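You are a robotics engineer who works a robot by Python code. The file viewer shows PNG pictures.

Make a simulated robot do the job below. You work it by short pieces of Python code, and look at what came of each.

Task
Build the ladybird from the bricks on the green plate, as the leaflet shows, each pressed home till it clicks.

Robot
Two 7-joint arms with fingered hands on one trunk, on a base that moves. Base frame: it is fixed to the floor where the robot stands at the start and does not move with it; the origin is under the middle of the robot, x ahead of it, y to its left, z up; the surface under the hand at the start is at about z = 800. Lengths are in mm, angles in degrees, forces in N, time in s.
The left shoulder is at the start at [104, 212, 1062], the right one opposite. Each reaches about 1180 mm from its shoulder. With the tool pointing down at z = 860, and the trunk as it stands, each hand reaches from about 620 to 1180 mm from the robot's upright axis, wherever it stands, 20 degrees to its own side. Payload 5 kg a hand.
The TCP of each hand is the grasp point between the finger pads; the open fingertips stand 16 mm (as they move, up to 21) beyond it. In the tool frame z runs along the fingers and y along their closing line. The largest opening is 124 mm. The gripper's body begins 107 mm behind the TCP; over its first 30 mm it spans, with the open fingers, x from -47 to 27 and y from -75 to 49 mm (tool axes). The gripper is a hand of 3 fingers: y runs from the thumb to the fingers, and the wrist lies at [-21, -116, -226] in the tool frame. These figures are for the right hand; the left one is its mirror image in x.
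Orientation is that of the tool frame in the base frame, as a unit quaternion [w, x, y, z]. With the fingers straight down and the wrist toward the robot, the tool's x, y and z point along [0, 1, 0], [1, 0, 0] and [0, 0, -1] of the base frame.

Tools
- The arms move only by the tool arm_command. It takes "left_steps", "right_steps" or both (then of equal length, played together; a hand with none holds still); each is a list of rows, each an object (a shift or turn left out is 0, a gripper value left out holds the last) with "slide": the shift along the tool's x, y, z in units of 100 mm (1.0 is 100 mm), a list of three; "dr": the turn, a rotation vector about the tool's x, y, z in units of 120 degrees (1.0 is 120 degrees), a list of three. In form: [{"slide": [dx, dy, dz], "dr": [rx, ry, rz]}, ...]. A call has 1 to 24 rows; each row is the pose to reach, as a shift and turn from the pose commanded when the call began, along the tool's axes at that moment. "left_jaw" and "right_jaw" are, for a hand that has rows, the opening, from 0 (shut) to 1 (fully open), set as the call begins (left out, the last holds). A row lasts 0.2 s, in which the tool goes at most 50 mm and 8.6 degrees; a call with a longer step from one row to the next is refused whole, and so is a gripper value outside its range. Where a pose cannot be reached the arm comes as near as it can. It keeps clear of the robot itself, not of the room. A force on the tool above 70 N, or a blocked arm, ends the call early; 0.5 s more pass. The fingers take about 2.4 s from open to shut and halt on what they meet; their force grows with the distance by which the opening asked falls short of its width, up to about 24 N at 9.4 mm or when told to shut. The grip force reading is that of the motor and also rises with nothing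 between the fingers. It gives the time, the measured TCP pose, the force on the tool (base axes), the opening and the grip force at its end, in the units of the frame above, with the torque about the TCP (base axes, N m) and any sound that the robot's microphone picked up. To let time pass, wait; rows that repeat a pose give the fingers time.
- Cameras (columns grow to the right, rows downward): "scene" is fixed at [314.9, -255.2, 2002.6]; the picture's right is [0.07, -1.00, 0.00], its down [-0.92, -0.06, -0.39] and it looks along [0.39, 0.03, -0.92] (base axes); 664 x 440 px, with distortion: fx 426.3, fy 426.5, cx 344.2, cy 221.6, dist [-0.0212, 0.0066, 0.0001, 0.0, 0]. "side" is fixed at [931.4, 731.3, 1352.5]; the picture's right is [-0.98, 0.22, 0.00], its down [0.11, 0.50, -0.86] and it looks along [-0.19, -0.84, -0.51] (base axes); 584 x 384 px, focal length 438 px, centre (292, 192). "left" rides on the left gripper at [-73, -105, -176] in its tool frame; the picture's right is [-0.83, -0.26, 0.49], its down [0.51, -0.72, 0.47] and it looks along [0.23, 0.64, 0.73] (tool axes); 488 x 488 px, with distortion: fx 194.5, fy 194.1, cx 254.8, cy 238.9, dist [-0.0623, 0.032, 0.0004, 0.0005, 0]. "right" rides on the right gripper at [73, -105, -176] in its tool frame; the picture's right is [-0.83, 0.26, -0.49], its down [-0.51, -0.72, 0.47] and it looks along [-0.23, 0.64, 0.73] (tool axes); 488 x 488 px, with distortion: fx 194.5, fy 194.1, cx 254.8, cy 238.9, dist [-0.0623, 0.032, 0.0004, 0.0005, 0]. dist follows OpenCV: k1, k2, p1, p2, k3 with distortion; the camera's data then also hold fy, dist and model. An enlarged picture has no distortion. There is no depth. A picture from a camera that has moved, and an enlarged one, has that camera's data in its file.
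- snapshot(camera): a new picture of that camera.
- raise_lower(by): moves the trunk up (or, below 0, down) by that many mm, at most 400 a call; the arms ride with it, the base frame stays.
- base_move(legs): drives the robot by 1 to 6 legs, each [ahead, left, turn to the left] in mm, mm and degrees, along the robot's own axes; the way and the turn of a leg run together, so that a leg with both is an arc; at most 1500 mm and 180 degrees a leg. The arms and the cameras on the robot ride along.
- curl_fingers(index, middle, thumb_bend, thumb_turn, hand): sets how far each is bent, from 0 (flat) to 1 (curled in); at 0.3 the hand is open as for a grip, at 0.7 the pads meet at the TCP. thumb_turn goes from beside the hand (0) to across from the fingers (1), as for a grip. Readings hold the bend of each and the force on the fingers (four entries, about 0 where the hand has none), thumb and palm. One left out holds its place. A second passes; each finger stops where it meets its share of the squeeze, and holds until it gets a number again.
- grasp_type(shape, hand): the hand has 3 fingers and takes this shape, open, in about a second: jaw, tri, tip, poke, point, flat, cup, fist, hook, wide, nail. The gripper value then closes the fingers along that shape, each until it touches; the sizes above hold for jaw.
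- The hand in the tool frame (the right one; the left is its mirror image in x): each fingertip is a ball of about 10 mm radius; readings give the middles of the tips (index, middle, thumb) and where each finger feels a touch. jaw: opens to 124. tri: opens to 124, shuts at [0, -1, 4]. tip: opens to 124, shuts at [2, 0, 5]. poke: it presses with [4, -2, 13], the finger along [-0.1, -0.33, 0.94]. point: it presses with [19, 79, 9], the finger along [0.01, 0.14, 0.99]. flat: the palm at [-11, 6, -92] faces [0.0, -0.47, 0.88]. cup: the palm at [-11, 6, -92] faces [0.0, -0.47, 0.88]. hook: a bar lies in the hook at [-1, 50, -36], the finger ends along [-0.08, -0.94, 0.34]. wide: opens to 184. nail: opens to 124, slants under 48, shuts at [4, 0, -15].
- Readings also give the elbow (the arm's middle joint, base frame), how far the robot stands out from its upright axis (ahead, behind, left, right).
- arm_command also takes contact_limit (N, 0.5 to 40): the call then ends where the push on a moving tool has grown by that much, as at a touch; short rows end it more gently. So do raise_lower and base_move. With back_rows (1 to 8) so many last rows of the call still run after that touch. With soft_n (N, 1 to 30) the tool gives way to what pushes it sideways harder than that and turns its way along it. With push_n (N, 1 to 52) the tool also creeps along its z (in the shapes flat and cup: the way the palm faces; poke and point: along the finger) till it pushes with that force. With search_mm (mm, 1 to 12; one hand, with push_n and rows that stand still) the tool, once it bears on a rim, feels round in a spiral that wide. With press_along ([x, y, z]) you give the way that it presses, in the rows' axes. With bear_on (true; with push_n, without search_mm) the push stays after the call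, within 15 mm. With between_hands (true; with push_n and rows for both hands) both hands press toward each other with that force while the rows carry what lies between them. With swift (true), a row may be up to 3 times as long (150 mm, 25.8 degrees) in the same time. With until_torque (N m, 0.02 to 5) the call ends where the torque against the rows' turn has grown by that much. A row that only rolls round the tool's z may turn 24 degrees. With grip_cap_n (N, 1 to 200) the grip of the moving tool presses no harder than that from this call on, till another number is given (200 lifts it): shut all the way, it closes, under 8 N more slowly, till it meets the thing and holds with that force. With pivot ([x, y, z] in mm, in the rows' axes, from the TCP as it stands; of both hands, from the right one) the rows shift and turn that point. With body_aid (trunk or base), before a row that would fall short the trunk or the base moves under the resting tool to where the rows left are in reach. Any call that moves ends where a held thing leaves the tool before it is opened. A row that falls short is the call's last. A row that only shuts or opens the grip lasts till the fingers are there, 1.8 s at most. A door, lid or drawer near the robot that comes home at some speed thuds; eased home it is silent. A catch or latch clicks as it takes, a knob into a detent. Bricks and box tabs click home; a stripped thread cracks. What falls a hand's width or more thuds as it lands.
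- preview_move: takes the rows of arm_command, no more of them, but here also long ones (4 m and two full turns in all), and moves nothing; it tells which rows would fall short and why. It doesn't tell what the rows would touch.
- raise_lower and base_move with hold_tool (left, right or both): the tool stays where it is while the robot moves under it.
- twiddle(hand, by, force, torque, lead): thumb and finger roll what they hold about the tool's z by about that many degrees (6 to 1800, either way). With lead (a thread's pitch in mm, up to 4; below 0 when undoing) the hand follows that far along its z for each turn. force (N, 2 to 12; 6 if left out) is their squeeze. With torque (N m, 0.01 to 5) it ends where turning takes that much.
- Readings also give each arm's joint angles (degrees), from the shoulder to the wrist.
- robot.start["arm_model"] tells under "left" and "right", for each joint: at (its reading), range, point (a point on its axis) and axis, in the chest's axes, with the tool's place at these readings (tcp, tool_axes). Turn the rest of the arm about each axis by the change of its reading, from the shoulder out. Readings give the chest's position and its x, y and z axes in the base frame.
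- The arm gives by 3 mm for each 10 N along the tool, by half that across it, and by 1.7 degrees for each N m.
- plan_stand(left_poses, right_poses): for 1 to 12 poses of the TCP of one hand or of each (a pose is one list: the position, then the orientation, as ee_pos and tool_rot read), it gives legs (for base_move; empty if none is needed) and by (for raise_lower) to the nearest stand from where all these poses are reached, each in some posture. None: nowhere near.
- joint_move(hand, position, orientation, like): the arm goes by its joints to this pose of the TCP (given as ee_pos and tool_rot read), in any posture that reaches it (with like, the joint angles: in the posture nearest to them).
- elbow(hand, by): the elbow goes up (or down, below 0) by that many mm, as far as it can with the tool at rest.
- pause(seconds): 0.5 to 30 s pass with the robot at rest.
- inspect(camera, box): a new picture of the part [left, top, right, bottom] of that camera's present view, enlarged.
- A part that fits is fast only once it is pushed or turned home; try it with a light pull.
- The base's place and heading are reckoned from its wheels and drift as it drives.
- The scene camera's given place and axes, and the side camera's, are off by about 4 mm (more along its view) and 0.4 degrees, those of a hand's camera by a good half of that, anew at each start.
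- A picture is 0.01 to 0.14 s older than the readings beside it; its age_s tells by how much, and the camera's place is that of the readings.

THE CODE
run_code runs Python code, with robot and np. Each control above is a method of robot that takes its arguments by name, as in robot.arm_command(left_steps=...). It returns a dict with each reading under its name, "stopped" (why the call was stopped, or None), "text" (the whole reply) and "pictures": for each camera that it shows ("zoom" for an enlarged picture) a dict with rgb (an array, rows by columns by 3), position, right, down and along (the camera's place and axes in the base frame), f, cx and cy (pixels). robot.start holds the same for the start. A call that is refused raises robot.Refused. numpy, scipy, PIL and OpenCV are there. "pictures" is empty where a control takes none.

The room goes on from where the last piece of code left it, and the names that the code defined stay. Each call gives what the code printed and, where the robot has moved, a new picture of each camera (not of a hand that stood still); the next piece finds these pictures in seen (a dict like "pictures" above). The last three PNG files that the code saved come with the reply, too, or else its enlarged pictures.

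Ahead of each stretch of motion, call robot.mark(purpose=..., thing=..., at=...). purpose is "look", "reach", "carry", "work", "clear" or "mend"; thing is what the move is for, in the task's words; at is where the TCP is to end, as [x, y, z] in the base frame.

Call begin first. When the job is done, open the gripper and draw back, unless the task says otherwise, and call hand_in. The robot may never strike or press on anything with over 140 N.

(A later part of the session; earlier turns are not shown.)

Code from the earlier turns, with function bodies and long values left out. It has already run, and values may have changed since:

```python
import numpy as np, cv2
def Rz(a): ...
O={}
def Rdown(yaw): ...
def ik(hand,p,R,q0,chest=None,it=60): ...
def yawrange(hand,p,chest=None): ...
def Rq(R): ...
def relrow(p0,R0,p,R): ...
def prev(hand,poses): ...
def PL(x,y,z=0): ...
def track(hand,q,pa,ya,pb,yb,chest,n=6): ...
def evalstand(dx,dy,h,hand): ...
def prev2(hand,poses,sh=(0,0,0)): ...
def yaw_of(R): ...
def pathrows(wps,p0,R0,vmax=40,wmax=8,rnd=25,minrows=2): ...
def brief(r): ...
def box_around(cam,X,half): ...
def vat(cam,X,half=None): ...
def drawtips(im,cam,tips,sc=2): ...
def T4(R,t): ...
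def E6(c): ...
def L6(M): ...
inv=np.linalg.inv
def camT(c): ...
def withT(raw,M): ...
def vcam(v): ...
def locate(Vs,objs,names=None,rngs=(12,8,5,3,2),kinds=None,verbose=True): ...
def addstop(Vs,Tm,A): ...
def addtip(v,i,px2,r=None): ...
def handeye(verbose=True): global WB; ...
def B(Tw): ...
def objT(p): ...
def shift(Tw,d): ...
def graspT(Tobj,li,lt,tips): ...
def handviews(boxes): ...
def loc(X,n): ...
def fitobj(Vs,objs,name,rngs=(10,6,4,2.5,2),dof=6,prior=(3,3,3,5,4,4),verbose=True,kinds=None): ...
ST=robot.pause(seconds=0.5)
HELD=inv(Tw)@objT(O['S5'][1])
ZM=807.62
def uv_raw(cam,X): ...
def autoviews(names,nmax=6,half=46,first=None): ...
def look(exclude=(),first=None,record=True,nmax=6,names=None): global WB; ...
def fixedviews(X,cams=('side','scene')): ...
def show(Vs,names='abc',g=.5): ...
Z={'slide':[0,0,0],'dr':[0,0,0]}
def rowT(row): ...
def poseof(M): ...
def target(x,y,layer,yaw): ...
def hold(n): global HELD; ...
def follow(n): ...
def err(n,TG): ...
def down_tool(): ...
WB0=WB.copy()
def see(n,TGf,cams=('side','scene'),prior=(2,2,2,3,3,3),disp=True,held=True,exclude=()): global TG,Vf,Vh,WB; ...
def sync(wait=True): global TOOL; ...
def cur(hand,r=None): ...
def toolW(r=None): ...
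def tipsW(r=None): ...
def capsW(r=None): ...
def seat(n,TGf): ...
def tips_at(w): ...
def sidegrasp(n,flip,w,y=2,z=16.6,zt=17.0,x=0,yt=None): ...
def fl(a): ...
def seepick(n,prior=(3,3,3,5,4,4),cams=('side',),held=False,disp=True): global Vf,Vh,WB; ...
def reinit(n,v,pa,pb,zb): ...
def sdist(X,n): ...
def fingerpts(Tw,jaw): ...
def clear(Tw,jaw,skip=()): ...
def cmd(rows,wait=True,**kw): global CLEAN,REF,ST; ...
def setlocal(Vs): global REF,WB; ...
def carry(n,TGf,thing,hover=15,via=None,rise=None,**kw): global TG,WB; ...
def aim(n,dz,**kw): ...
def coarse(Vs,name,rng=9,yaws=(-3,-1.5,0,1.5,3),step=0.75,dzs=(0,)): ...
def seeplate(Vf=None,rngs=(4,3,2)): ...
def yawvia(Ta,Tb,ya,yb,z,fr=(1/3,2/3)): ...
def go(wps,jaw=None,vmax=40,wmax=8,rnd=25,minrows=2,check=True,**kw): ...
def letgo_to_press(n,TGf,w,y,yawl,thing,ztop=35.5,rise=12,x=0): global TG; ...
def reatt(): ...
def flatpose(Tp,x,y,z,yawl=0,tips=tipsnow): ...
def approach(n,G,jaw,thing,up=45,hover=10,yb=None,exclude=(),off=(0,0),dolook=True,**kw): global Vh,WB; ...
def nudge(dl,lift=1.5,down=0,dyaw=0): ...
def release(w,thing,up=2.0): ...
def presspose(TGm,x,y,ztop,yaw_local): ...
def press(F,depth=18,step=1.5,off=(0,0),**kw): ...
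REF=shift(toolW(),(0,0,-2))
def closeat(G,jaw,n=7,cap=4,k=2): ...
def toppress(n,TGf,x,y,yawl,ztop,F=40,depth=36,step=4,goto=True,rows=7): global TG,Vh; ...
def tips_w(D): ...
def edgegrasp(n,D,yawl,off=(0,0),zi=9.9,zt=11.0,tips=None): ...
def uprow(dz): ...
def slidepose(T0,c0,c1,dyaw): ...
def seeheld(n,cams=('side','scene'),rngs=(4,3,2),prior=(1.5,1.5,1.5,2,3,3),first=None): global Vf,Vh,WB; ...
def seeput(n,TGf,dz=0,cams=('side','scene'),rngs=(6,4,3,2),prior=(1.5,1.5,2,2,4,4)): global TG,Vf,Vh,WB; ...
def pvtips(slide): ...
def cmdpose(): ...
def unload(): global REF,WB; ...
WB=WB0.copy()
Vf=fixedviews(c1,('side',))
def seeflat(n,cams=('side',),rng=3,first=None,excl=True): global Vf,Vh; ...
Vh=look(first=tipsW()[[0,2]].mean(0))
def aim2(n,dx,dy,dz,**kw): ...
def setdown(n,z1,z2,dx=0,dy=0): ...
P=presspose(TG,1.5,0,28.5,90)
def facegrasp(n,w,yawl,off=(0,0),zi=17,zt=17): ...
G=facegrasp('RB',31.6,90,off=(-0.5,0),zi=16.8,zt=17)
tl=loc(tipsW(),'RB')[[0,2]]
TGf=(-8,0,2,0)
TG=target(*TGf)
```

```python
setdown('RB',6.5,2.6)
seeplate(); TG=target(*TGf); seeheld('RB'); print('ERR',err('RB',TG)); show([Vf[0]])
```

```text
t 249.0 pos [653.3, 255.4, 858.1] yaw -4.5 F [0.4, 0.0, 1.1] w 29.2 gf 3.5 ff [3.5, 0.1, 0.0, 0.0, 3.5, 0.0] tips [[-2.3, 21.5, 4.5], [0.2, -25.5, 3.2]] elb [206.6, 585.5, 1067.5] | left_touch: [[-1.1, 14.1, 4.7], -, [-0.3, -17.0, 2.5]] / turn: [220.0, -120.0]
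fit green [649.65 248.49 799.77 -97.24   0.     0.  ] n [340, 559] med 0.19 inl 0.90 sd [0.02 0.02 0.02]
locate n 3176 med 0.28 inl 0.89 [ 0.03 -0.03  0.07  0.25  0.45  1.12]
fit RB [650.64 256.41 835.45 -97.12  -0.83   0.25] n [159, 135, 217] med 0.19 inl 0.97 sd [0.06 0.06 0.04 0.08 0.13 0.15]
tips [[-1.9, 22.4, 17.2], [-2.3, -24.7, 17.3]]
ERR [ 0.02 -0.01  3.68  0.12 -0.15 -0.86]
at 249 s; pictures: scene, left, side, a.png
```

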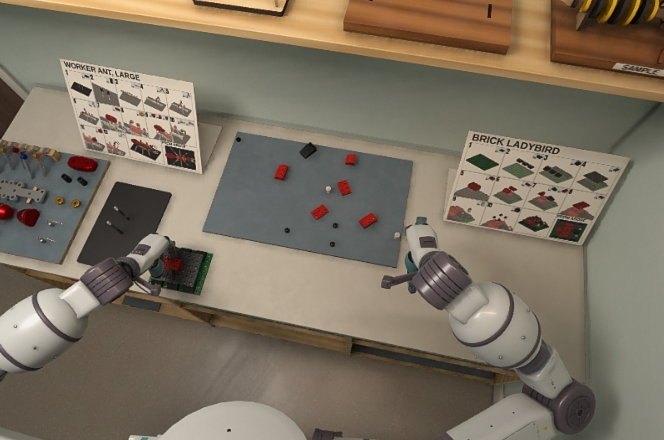

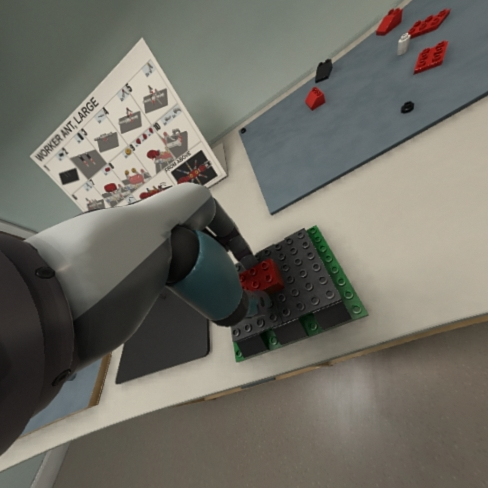

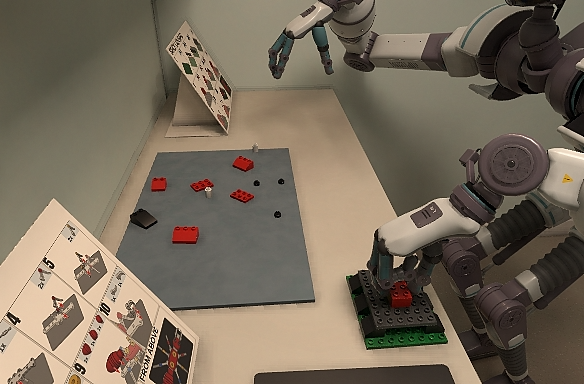

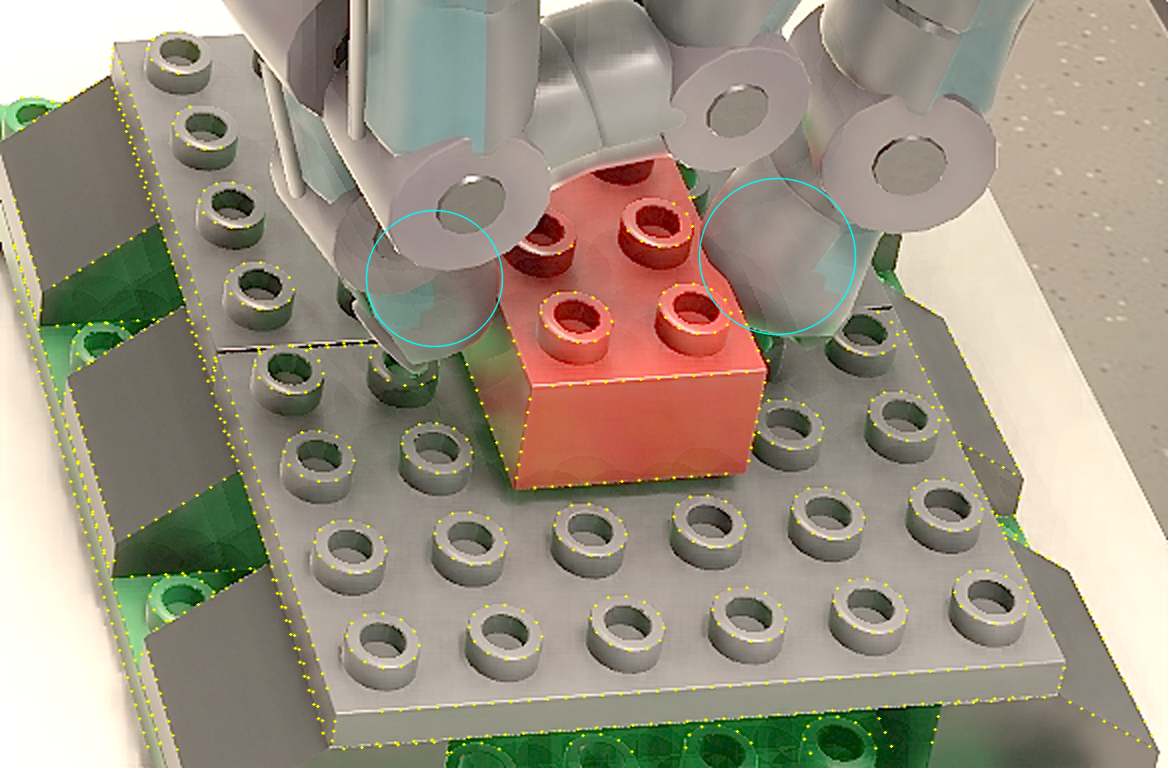

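```python
def grippress(thing,cap=24,F=40,depth=32,step=4):
    robot.mark(purpose='work',thing=thing,at=fl(cur('left')[0]-[0,0,3.4]))
    cmd([uprow(-1.5)]*2,left_jaw=0,grip_cap_n=cap,wait=False)
    return press(F,depth=depth,step=step)
r=grippress('red brick',cap=24,F=38)
e=seeput('RB',TGf,0.3); show([Vf[0]])
```

```text
t 249.7 pos [653.0, 255.4, 857.7] yaw -4.5 F [-0.3, 1.0, 1.5] w 26.6 gf 24.5 ff [22.0, 0.1, 0.0, 0.0, 22.6, 0.1] tips [[-0.9, 20.8, 4.5], [0.4, -23.2, 2.1]] elb [206.6, 585.5, 1067.5] | left_touch: [[-1.5, 14.5, 4.6], -, [-0.4, -15.9, 2.6]] / turn: [220.0, -120.0]
t 251.7 pos [655.7, 255.1, 853.7] yaw -4.5 F [2.3, 0.7, 4.2] w 27.7 gf 23.6 ff [24.9, 0.0, 0.0, 0.0, 23.0, 0.0] tips [[-2.1, 21.6, 4.8], [0.4, -23.2, 2.1]] elb [208.9, 583.8, 1069.5] STOPPED:stopped in row 7 (left hand): force | left_touch: [[-1.5, 15.4, 4.3], -, [0.0, -15.2, 2.5]] / turn: [220.0, -120.0] / heard: click
fit green [651.99 247.6  799.77 -97.46   0.     0.  ] n [342, 572] med 0.19 inl 0.89 sd [0.02 0.02 0.02]
locate n 3602 med 0.28 inl 0.88 [ 0.01 -0.02 -0.    0.28  0.22 -0.01]
fit RB [653.01 255.48 831.72 -97.49  -0.04   0.02] n [159, 135, 214] med 0.17 inl 0.95 sd [0.06 0.06 0.04 0.08 0.14 0.15]
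ERR [ 0.05 -0.02 -0.05 -0.03 -0.02 -0.04] tips [[-2.1, 21.9, 15.9], [-2.3, -23.0, 17.5]]
at 252 s; pictures: scene, left, side, a.png
```

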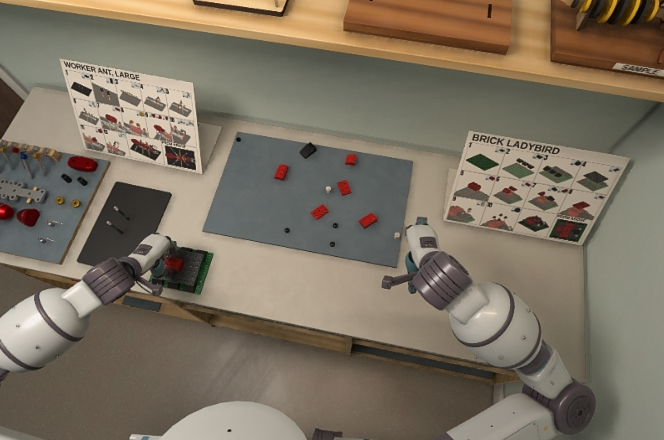

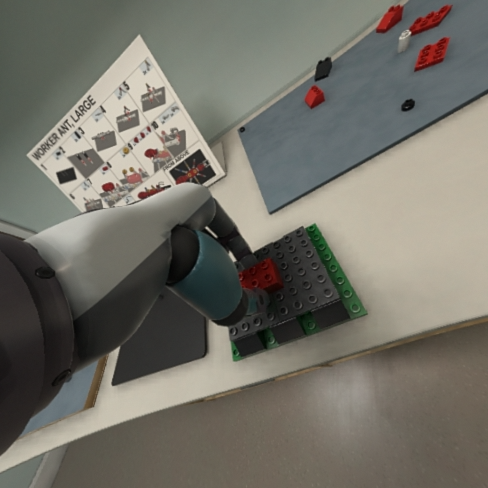

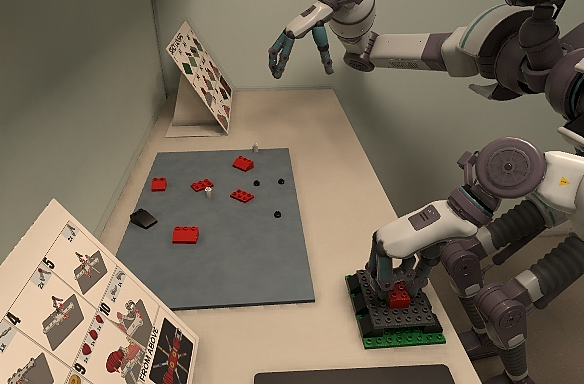

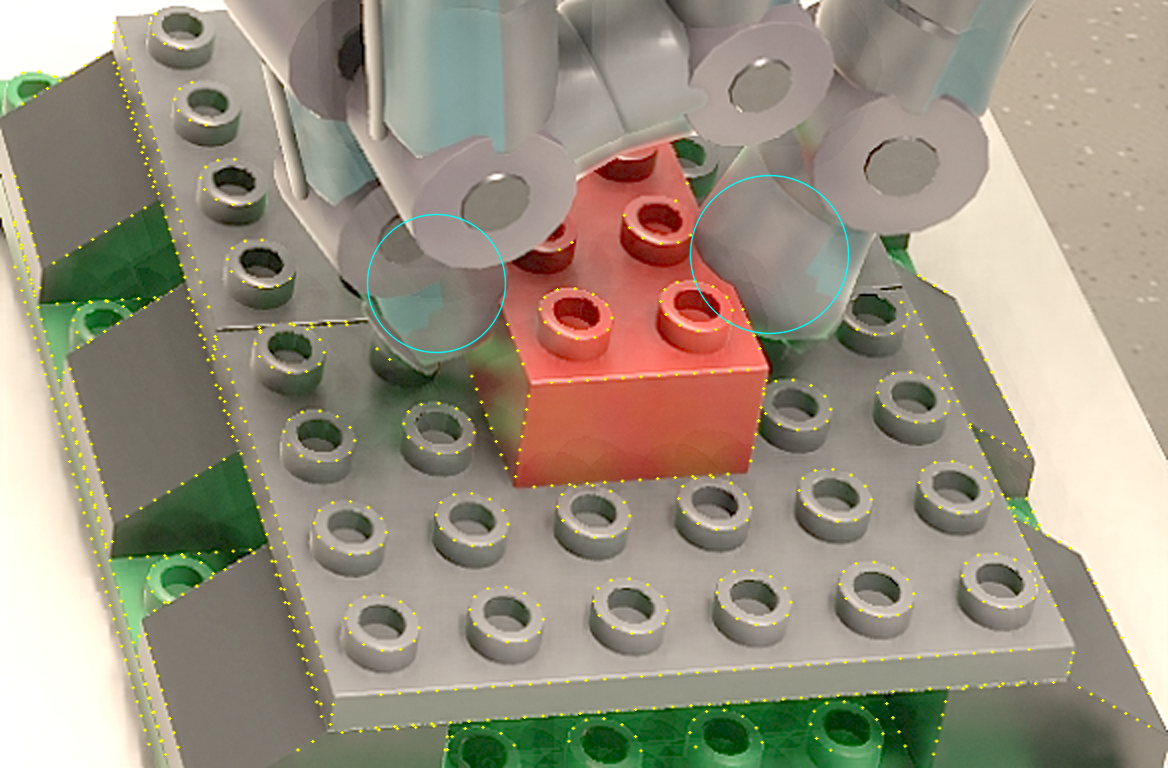

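```python
seat('RB',TGf); TOP=56
release(42,'red brick')
G=facegrasp('Rb',47.6,180,off=(0,1.0),zi=16.8,zt=17); print(yaw_of(G[:3,:3]),clear(G,58,skip=['Rb']))
unload(); approach('Rb',G,58,'red slope',hover=12); show([Vh[0]])
```

```text
t 252.8 pos [653.5, 254.7, 852.4] yaw -4.5 F [0.2, -0.7, -0.4] w 40.3 gf 0.1 ff [0.0, 0.0, 0.0, 0.1, 0.0, 0.1] tips [[-1.4, 29.3, 5.0], [1.3, -31.3, 3.3]] elb [210.4, 581.6, 1068.5] | left_mean force: [0.79, -0.26, 1.97] / turn: [220.0, -120.0]
-51.09994533723371 {}
cmdpose res 0.2 vs reading [1.2 1.1 0. ] [-0.   -0.26 -0.08]
t 257.1 pos [835.4, -302.2, 839.5] yaw -51.1 F [-0.2, -0.5, -0.1] w 53.2 gf 0.0 ff [0.0, 0.1, 0.0, 0.1, 0.0, 0.0] tips [[-0.3, 39.1, 5.1], [0.1, -40.2, 3.6]] elb [605.3, 211.4, 1037.3] | turn: [120.0, -80.0]
fit green [650.43 247.59 799.77 -97.41   0.     0.  ] n [341, 471] med 0.19 inl 0.89 sd [0.02 0.03 0.02]
locate n 896 med 0.22 inl 0.91 [-0.04 -0.04  0.05  0.41  0.98  0.25]
tips [[-41.1, -0.2, 26.8], [38.2, 0.6, 27.3]] to go [ -1.62   1.18 -10.08]
at 257 s; pictures: scene, left, side, a.png
```

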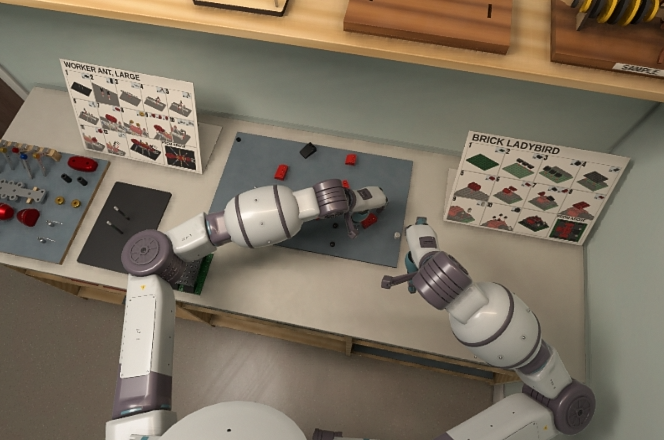

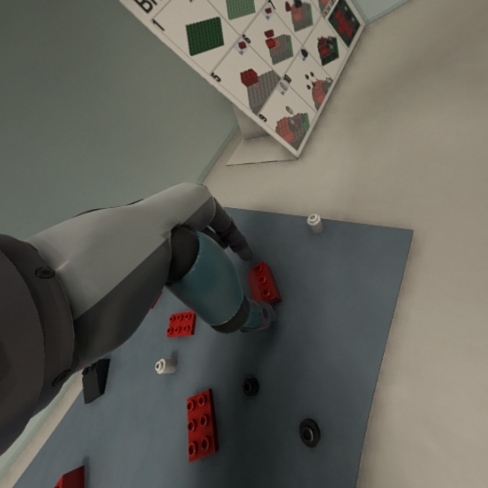

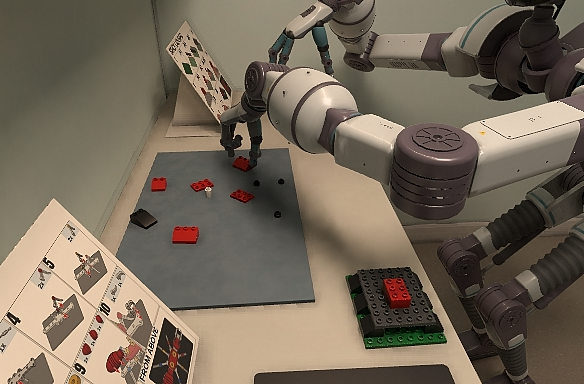

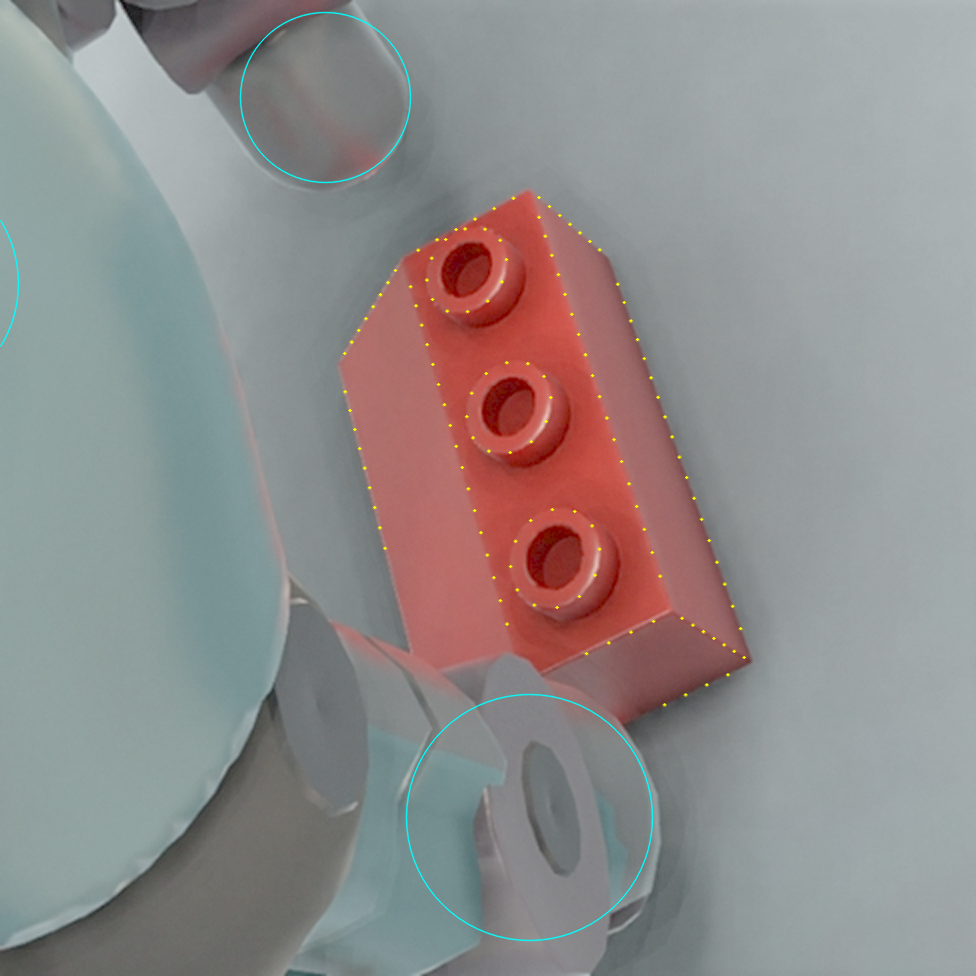

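```python
def carry(n,TGf,thing,hover=15,off=(0,0),yb=None,**kw):
    global WB,TG
    TG=target(*TGf); Gp=TG@T4(np.eye(3),[off[0],off[1],0])@inv(HELD); bot=(toolW()@HELD)[2,3]; z0=toolW()[2,3]; unload(); Tw=REF; WB=WB0.copy()
    robot.mark(purpose='carry',thing=thing,at=fl(B(shift(TG@inv(HELD),(0,0,3.4)))[0]))
    zt=max(z0+max(ZM+45,O['green'][1][2]+TOP+20)-bot,Gp[2,3]+hover+20)
    via=yawvia(Tw,Gp,yb[0],yb[1],zt) if yb else []
    w=[B(shift(Tw,(0,0,zt-Tw[2,3])))]+[B(v_) for v_ in via]+[B(shift(Gp,(0,0,zt-Gp[2,3]))),B(shift(Gp,(0,0,hover)))]
    return go(w,**kw)
def pinch(n,G,jaw,cap=4,cams=('side',)):
    go([B(G)],vmax=8,check=False)
    cmd([Z],left_jaw=jaw/124,grip_cap_n=cap)
    if ST['left_finger forces'][0]<1: cmd([Z]*2)
    seeflat(n,cams,first=tipsW()[[0,2]].mean(0)); hold(n); return loc(tipsW(),n)[[0,2]]
G=facegrasp('Rb',47.6,180,off=(0,1.2),zi=16.6,zt=16.8)
tl=pinch('Rb',G,41)
assert ST['left_finger forces'][0]>2 and np.abs(tl[:,2]-17).max()<2 and np.abs(tl[:,1]-1).max()<2.2
TGf=(-8,32,2,180)
r=carry('Rb',TGf,'red slope',hover=12,off=(0,-4))
seeplate(); TG=target(*TGf); seeheld('Rb',rngs=(8,6,4,3,2)); print('ERR',err('Rb',TG)); show([Vh[0],Vf[0]])
```

```text
t 258.1 pos [834.1, -300.7, 829.9] yaw -51.1 F [0.5, 0.5, 0.2] w 53.2 gf 0.1 ff [0.0, 0.1, 0.1, 0.0, 0.0, 0.0] tips [[-0.3, 39.1, 5.1], [0.1, -40.2, 3.6]] elb [604.6, 213.5, 1038.8] | turn: [130.0, -80.0]
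t 259.2 pos [834.0, -300.7, 829.6] yaw -51.1 F [1.0, -0.6, -0.4] w 44.0 gf 3.6 ff [3.2, 0.0, 0.1, 0.0, 3.2, 0.1] tips [[-0.3, 32.3, 5.3], [-0.3, -31.9, 3.8]] elb [604.6, 213.5, 1038.8] | left_mean force: [0.1, -0.11, 0.15] / left_touch: [[-0.2, 24.4, 4.9], -, [-0.3, -22.4, 3.9]] / turn: [130.0, -80.0]
locate n 707 med 0.20 inl 0.91 [ 0.04  0.01 -0.03  0.25  1.03  0.63]
fit Rb [ 834.4  -296.83  807.62  128.27    0.      0.  ] n [156, 129] med 0.55 inl 0.61 sd [0.04 0.04 0.11]
tips [[-31.0, 0.1, 17.0], [33.2, 0.9, 17.6]]
cmdpose res 0.4 vs reading [-1.6  1.1 -0. ] [-0.24 -0.09 -0.15]
t 263.2 pos [689.5, 245.9, 865.4] yaw -96.7 F [0.2, 0.0, -0.3] w 44.0 gf 4.0 ff [3.2, 0.0, 0.0, 0.1, 3.2, 0.0] tips [[-0.3, 32.3, 5.3], [-0.3, -31.9, 3.8]] elb [328.1, 547.9, 1033.0] | left_touch: [[-0.4, 24.5, 5.5], -, [0.2, -23.5, 3.8]] / turn: [120.0, -210.0]
fit green [650.5  247.62 799.77 -97.38   0.     0.  ] n [353, 635] med 0.16 inl 0.92 sd [0.02 0.02 0.02]
locate n 3949 med 0.33 inl 0.79 [0.06 0.07 0.07 0.41 1.4  0.61]
fit Rb [688.31 248.7  842.03  82.61  -0.42  -0.51] n [158, 48, 139] med 0.23 inl 0.91 sd [0.04 0.07 0.06 0.09 0.15 0.13]
tips [[-31.2, 0.1, 16.6], [33.0, 0.9, 17.4]]
ERR [-2.07 -5.36 10.26 -0.01 -0.56  0.35]
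at 263 s; pictures: scene, left, side, a.png, b.png
```

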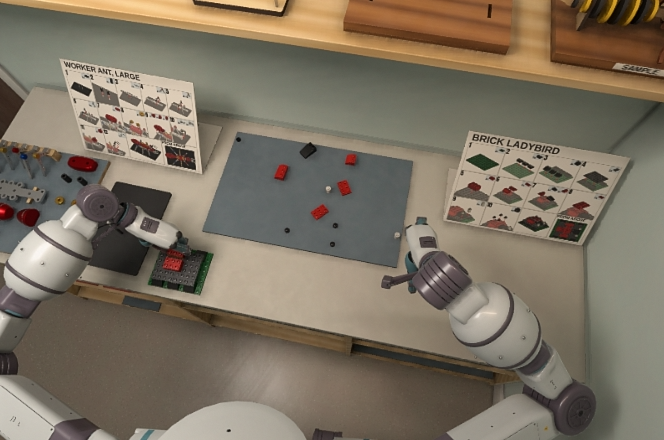

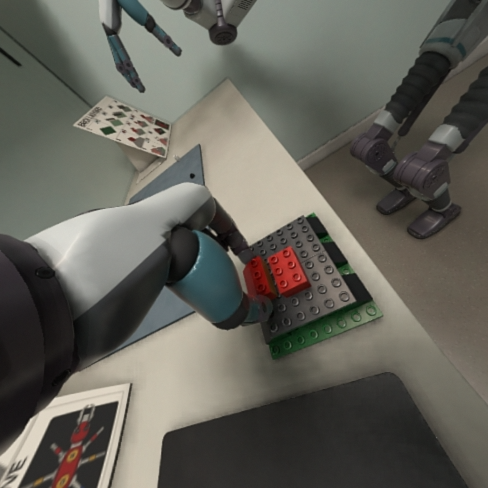

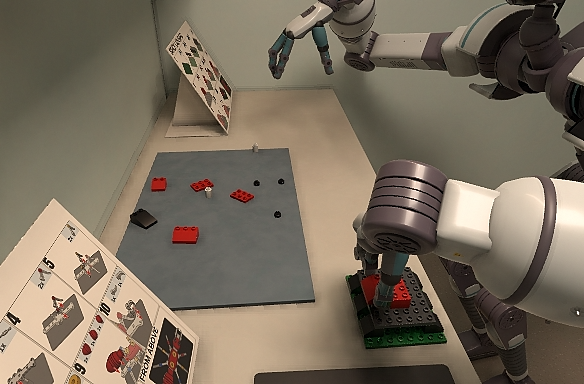

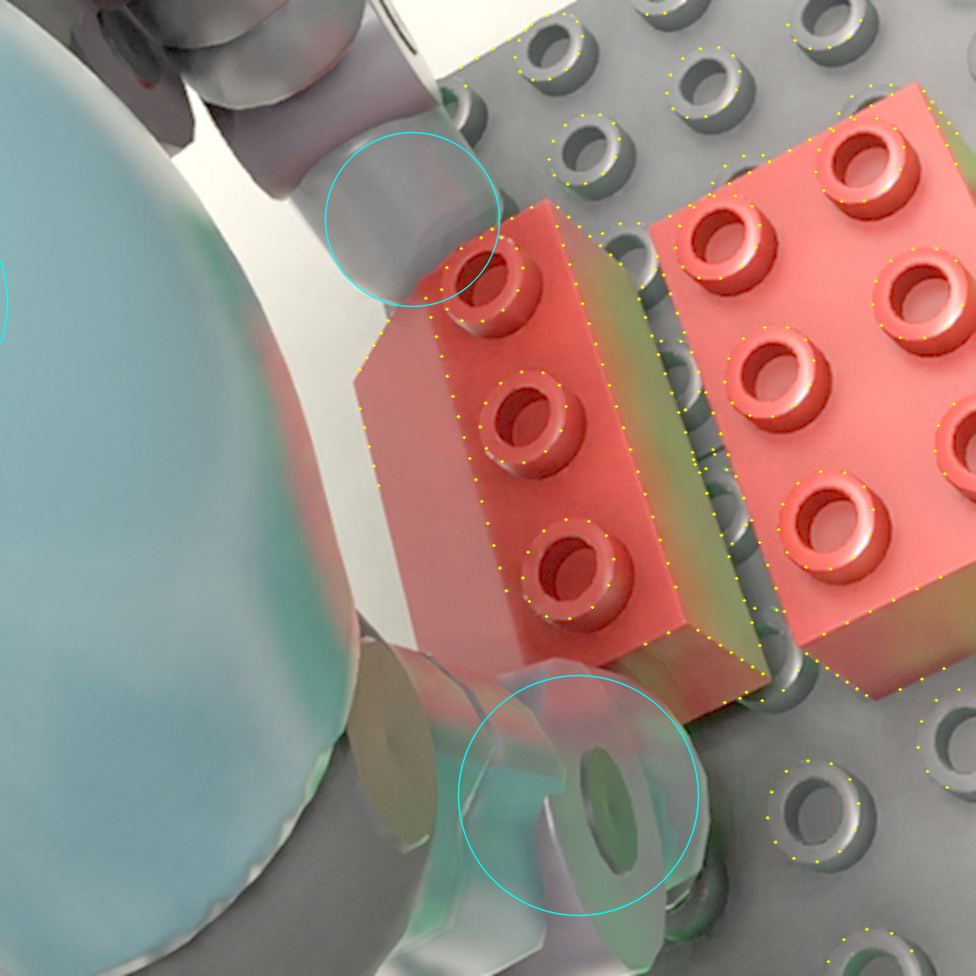

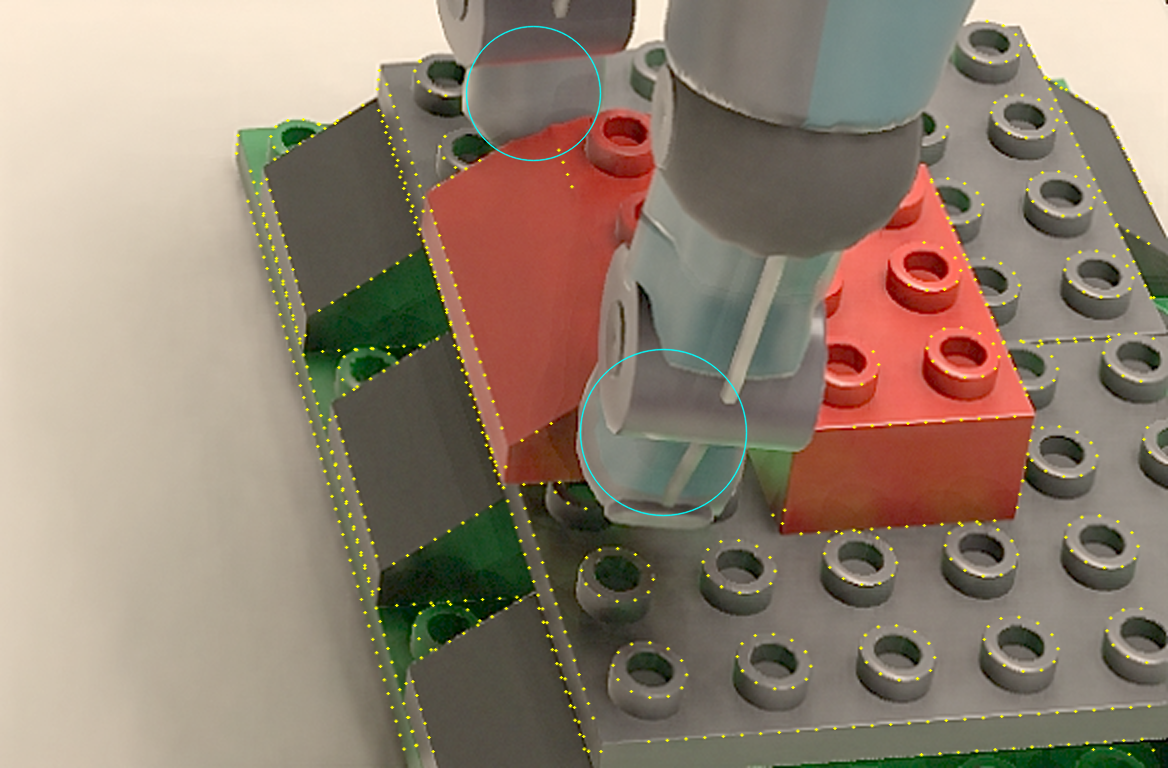

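```python
setdown('Rb',7.5,2.6,dy=0.2)
seeplate(); TG=target(*TGf); seeheld('Rb'); print('ERR',err('Rb',TG)); show([Vh[0]])
```

```text
t 264.2 pos [685.2, 249.3, 857.2] yaw -96.7 F [0.1, 0.6, 1.1] w 43.9 gf 4.5 ff [3.1, 0.1, 0.0, 0.0, 3.5, 0.0] tips [[-0.3, 32.3, 5.3], [-0.3, -31.9, 3.8]] elb [323.2, 551.2, 1032.8] | left_touch: [[0.1, 25.2, 5.2], -, [-0.2, -22.8, 4.0]] / turn: [120.0, -210.0]
fit green [650.5  247.62 799.77 -97.38   0.     0.  ] n [352, 632] med 0.17 inl 0.91 sd [0.02 0.02 0.02]
locate n 3676 med 0.31 inl 0.81 [-0.03  0.04 -0.02  0.05  0.43  0.66]
fit Rb [683.28 252.38 835.88  82.6   -0.14  -0.14] n [136, 49, 117] med 0.19 inl 0.94 sd [0.06 0.08 0.07 0.1  0.16 0.19]
tips [[-31.3, 0.1, 16.3], [32.9, 1.0, 17.4]]
ERR [ 0.93  0.11  4.11 -0.03 -0.16  0.12]
at 264 s; pictures: scene, left, side, a.png
```

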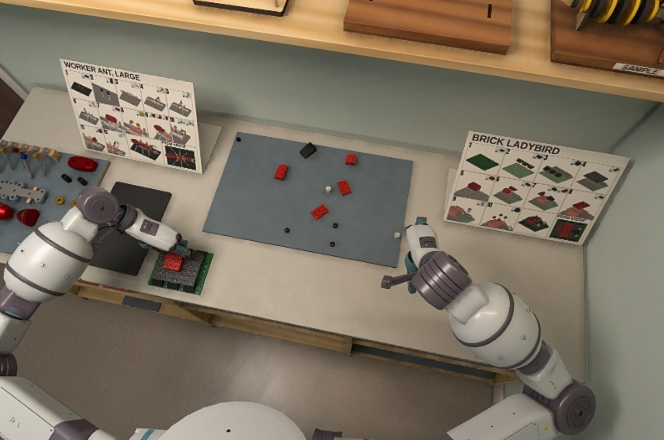

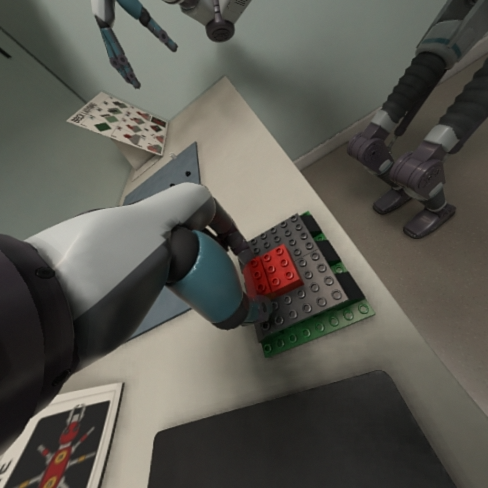

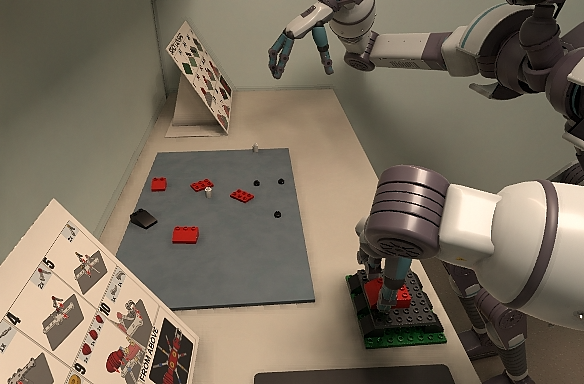

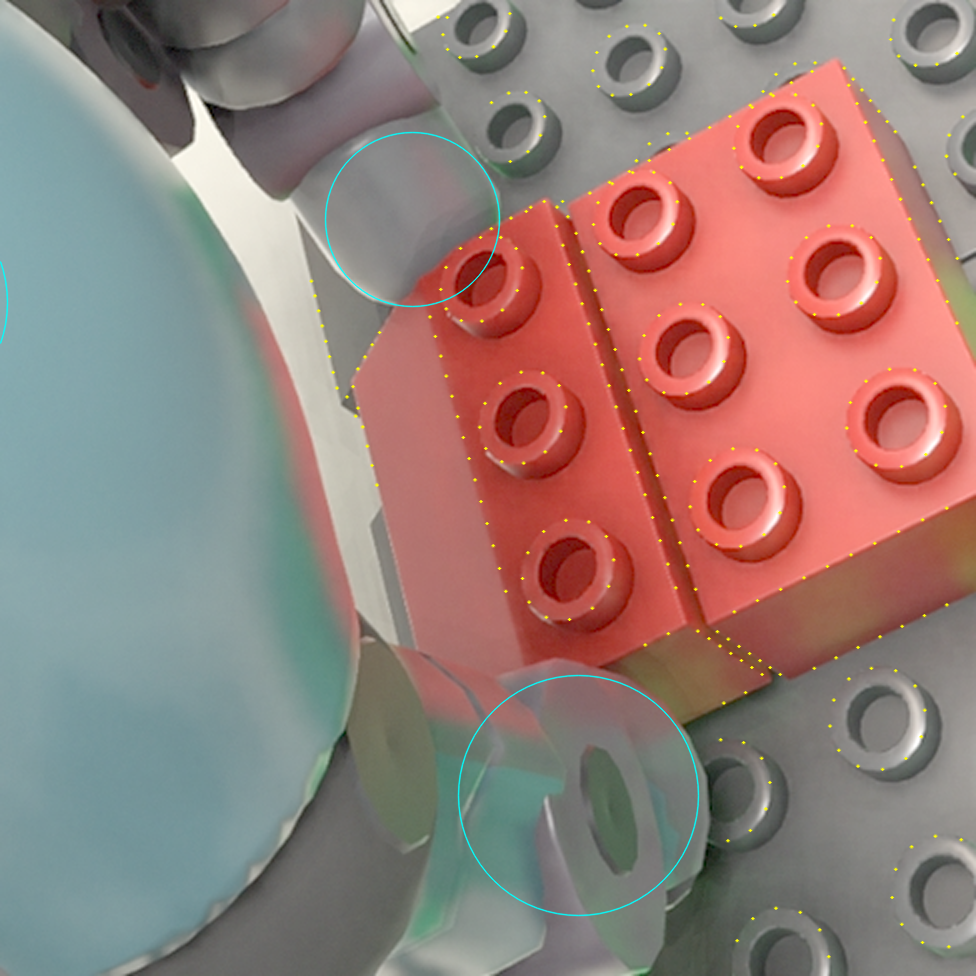

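```python
nudge((-1.0,0),lift=1.0,down=1.2)
seeplate(); TG=target(*TGf); seeheld('Rb'); e=err('Rb',TG); print('ERR',e)
if np.abs(e[:2]).max()<.35 and e[2]<3.85:
    r=grippress('red slope',cap=24,F=38)
    e=seeput('Rb',TGf,0.3)
show([Vh[0],Vf[0]])
```

```text
t 265.2 pos [683.9, 248.1, 857.5] yaw -96.7 F [-0.6, -0.7, 1.4] w 43.9 gf 3.9 ff [3.9, 0.1, 0.0, 0.0, 3.1, 0.0] tips [[-0.3, 32.3, 5.3], [-0.3, -31.9, 3.8]] elb [323.2, 551.2, 1032.8] | left_touch: [[-0.3, 24.8, 4.5], -, [0.4, -22.9, 4.5]] / turn: [120.0, -210.0]
fit green [649.97 247.42 799.77 -97.43   0.     0.  ] n [364, 609] med 0.18 inl 0.89 sd [0.02 0.02 0.02]
locate n 3647 med 0.32 inl 0.79 [ 0.02 -0.03  0.03 -0.31  0.56 -0.86]
fit Rb [682.78 251.17 835.22  82.5   -0.11  -0.66] n [135, 48, 121] med 0.21 inl 0.90 sd [0.06 0.08 0.08 0.1  0.16 0.2 ]
tips [[-31.2, 0.1, 16.1], [33.0, 1.0, 17.1]]
ERR [-0.04 -0.05  3.45 -0.07 -0.67  0.02]
t 266.0 pos [684.5, 248.1, 856.8] yaw -96.5 F [0.0, -1.0, 3.5] w 41.4 gf 24.3 ff [21.9, 0.1, 0.0, 0.1, 21.5, 0.0] tips [[-1.2, 30.9, 5.0], [-0.5, -31.2, 2.7]] elb [323.2, 549.6, 1031.8] | left_touch: [[-1.0, 23.5, 4.7], -, [0.1, -22.3, 3.9]] / turn: [120.0, -210.0]
t 268.0 pos [684.5, 248.2, 852.7] yaw -96.2 F [1.5, -0.2, 5.9] w 40.9 gf 24.3 ff [21.8, 0.0, 0.0, 0.0, 22.6, 0.0] tips [[-0.4, 30.0, 5.0], [0.4, -30.5, 3.2]] elb [323.2, 552.5, 1029.5] STOPPED:stopped in row 8 (left hand): force | left_touch: [[0.1, 23.6, 4.0], -, [0.1, -24.1, 3.1]] / turn: [120.0, -210.0] / heard: click
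fit green [651.04 248.13 799.77 -98.     0.     0.  ] n [316, 606] med 0.17 inl 0.88 sd [0.02 0.02 0.02]
locate n 3820 med 0.33 inl 0.79 [ 0.09 -0.02 -0.04  0.22  0.   -0.17]
fit Rb [683.82 251.51 831.74  81.81  -0.15   0.01] n [127, 48, 112] med 0.17 inl 0.94 sd [0.06 0.09 0.08 0.1  0.17 0.19]
ERR [-0.09  0.02 -0.03 -0.19 -0.01  0.15] tips [[-29.5, 0.2, 15.4], [31.0, 1.4, 16.7]]
at 268 s; pictures: scene, left, side, a.png, b.png
```

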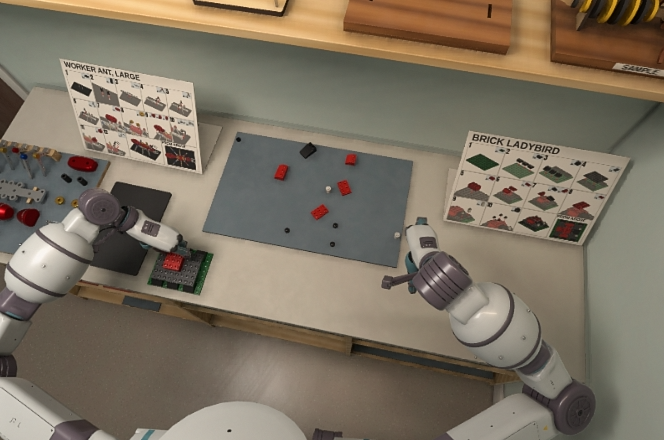

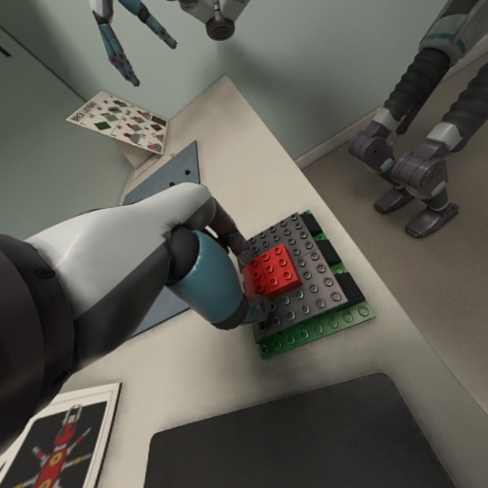

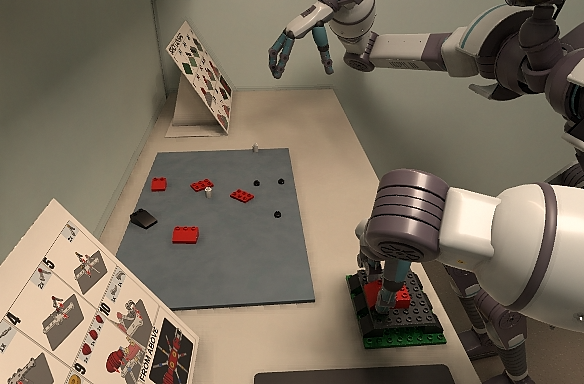

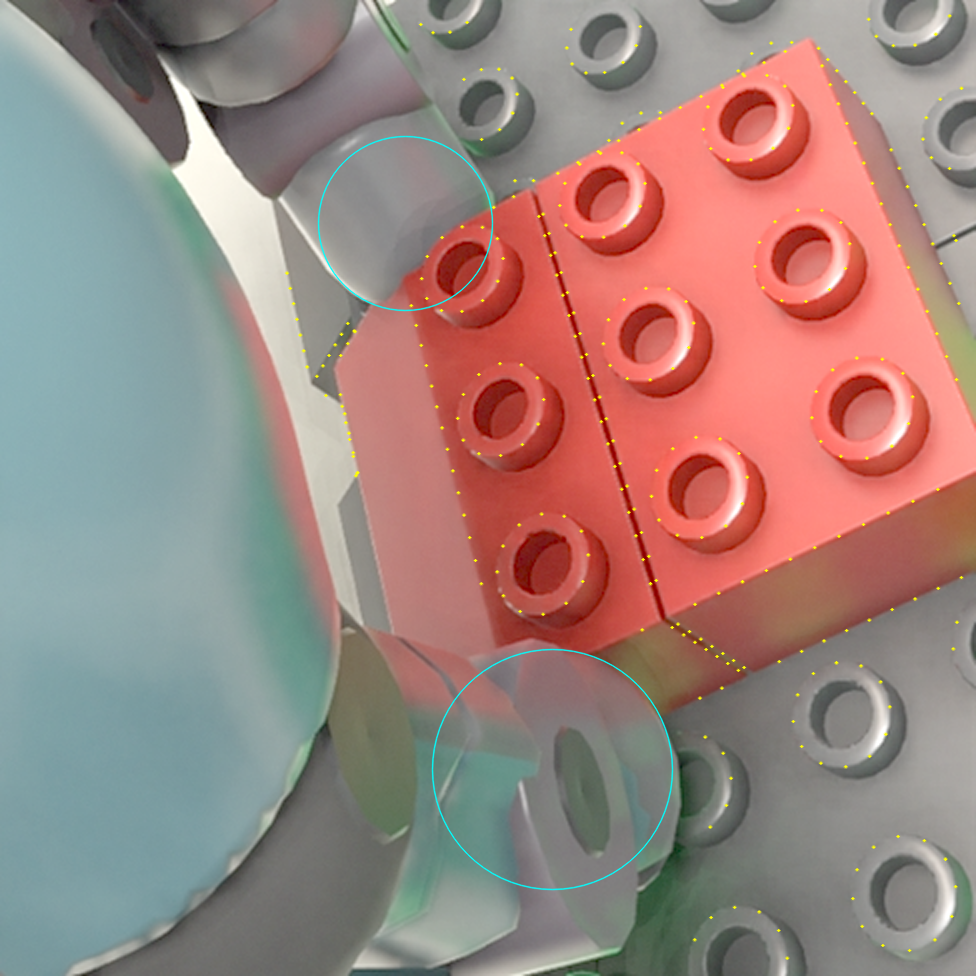

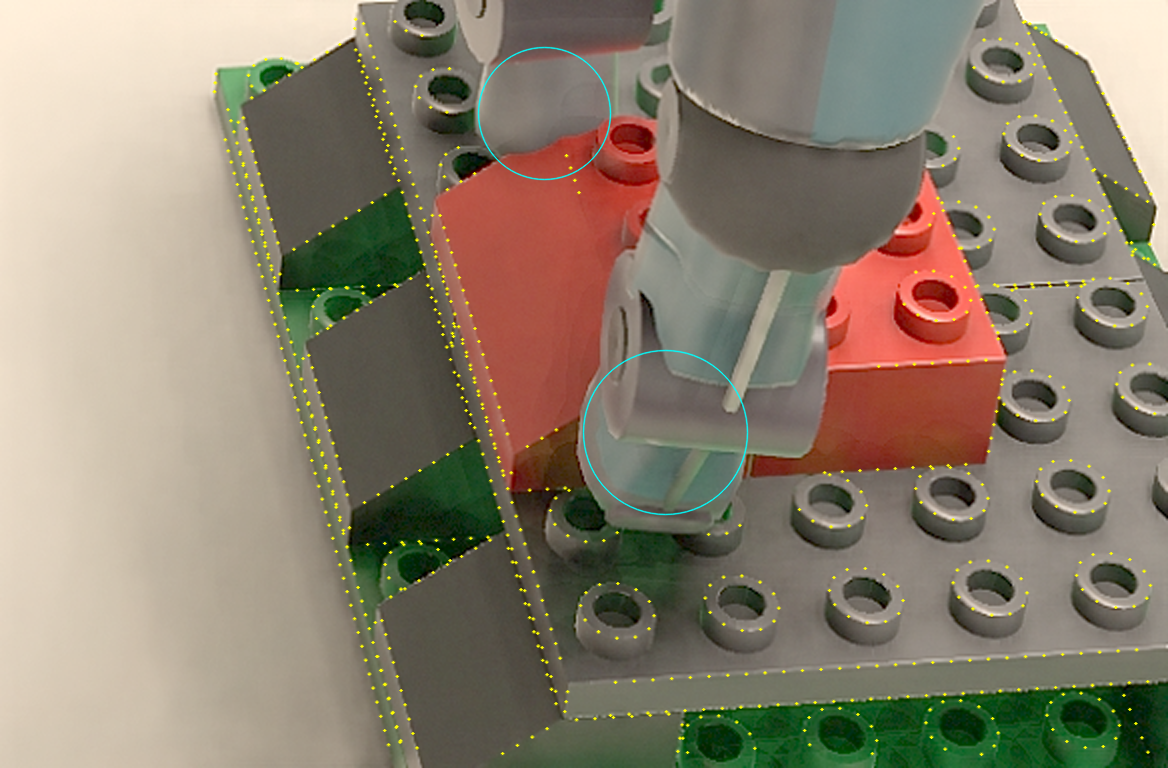

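```python
seat('Rb',TGf)
G=facegrasp('Ra',47.6,180,off=(0,1.2),zi=16.6,zt=16.8); print(yaw_of(G[:3,:3]),clear(G,58,skip=['Ra']))
TGf=(-8,-32,2,0); Gp=target(*TGf)@inv(objT(O['Ra'][1]))@G; print(yaw_of(Gp[:3,:3]))
unload(); p0,R0=B(REF)
print(robot.preview_move(left_steps=[relrow(p0,R0,*B(x)) for x in [shift(REF,(0,0,40)),shift(G,(0,0,70)),G,shift(G,(0,0,70)),shift(Gp,(0,0,40)),shift(Gp,(0,0,-25))]])['text'])
release(58,'red slope')
unload(); approach('Ra',G,58,'red slope',hover=12); show([Vh[0]])
```

```text
-12.393666453118014 {}
82.7981560373252
cmdpose res 0.2 vs reading [-1.8  1.  -1.4] [ 0.12  0.08 -0.39]
every row is in reach
left fingertips at the last pose, as now bent (base frame): [[628.0, 285.0, 823.0], [610.0, 253.0, 899.0], [619.0, 225.0, 824.0]]
t 269.0 pos [684.3, 247.8, 851.2] yaw -96.8 F [0.7, -0.1, 0.0] w 51.7 gf 0.0 ff [0.0, 0.0, 0.0, 0.0, 0.1, 0.0] tips [[-0.6, 36.8, 5.2], [1.1, -37.8, 3.9]] elb [323.2, 552.5, 1029.5] | left_mean force: [0.35, -0.01, 1.6] / turn: [120.0, -210.0]
cmdpose res 0.2 vs reading [-0.2  0.9  0.6] [0.16 0.13 0.08]
t 272.6 pos [986.8, -19.2, 841.5] yaw -12.3 F [0.1, -0.7, 0.6] w 57.9 gf 0.1 ff [0.1, 0.0, 0.0, 0.0, 0.1, 0.1] tips [[0.2, 39.2, 5.0], [0.2, -40.5, 4.1]] elb [558.0, 337.7, 1039.7] | turn: [100.0, -130.0]
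fit green [649.75 249.35 799.77 -97.95   0.     0.  ] n [330, 656] med 0.17 inl 0.90 sd [0.02 0.02 0.02]
locate n 893 med 0.23 inl 0.81 [-0.11  0.05 -0.03  0.39  0.74 -1.28]
tips [[-39.1, 1.5, 27.7], [40.5, 2.7, 27.4]] to go [  0.47   1.39 -10.99]
at 273 s; pictures: scene, left, side, a.png
```

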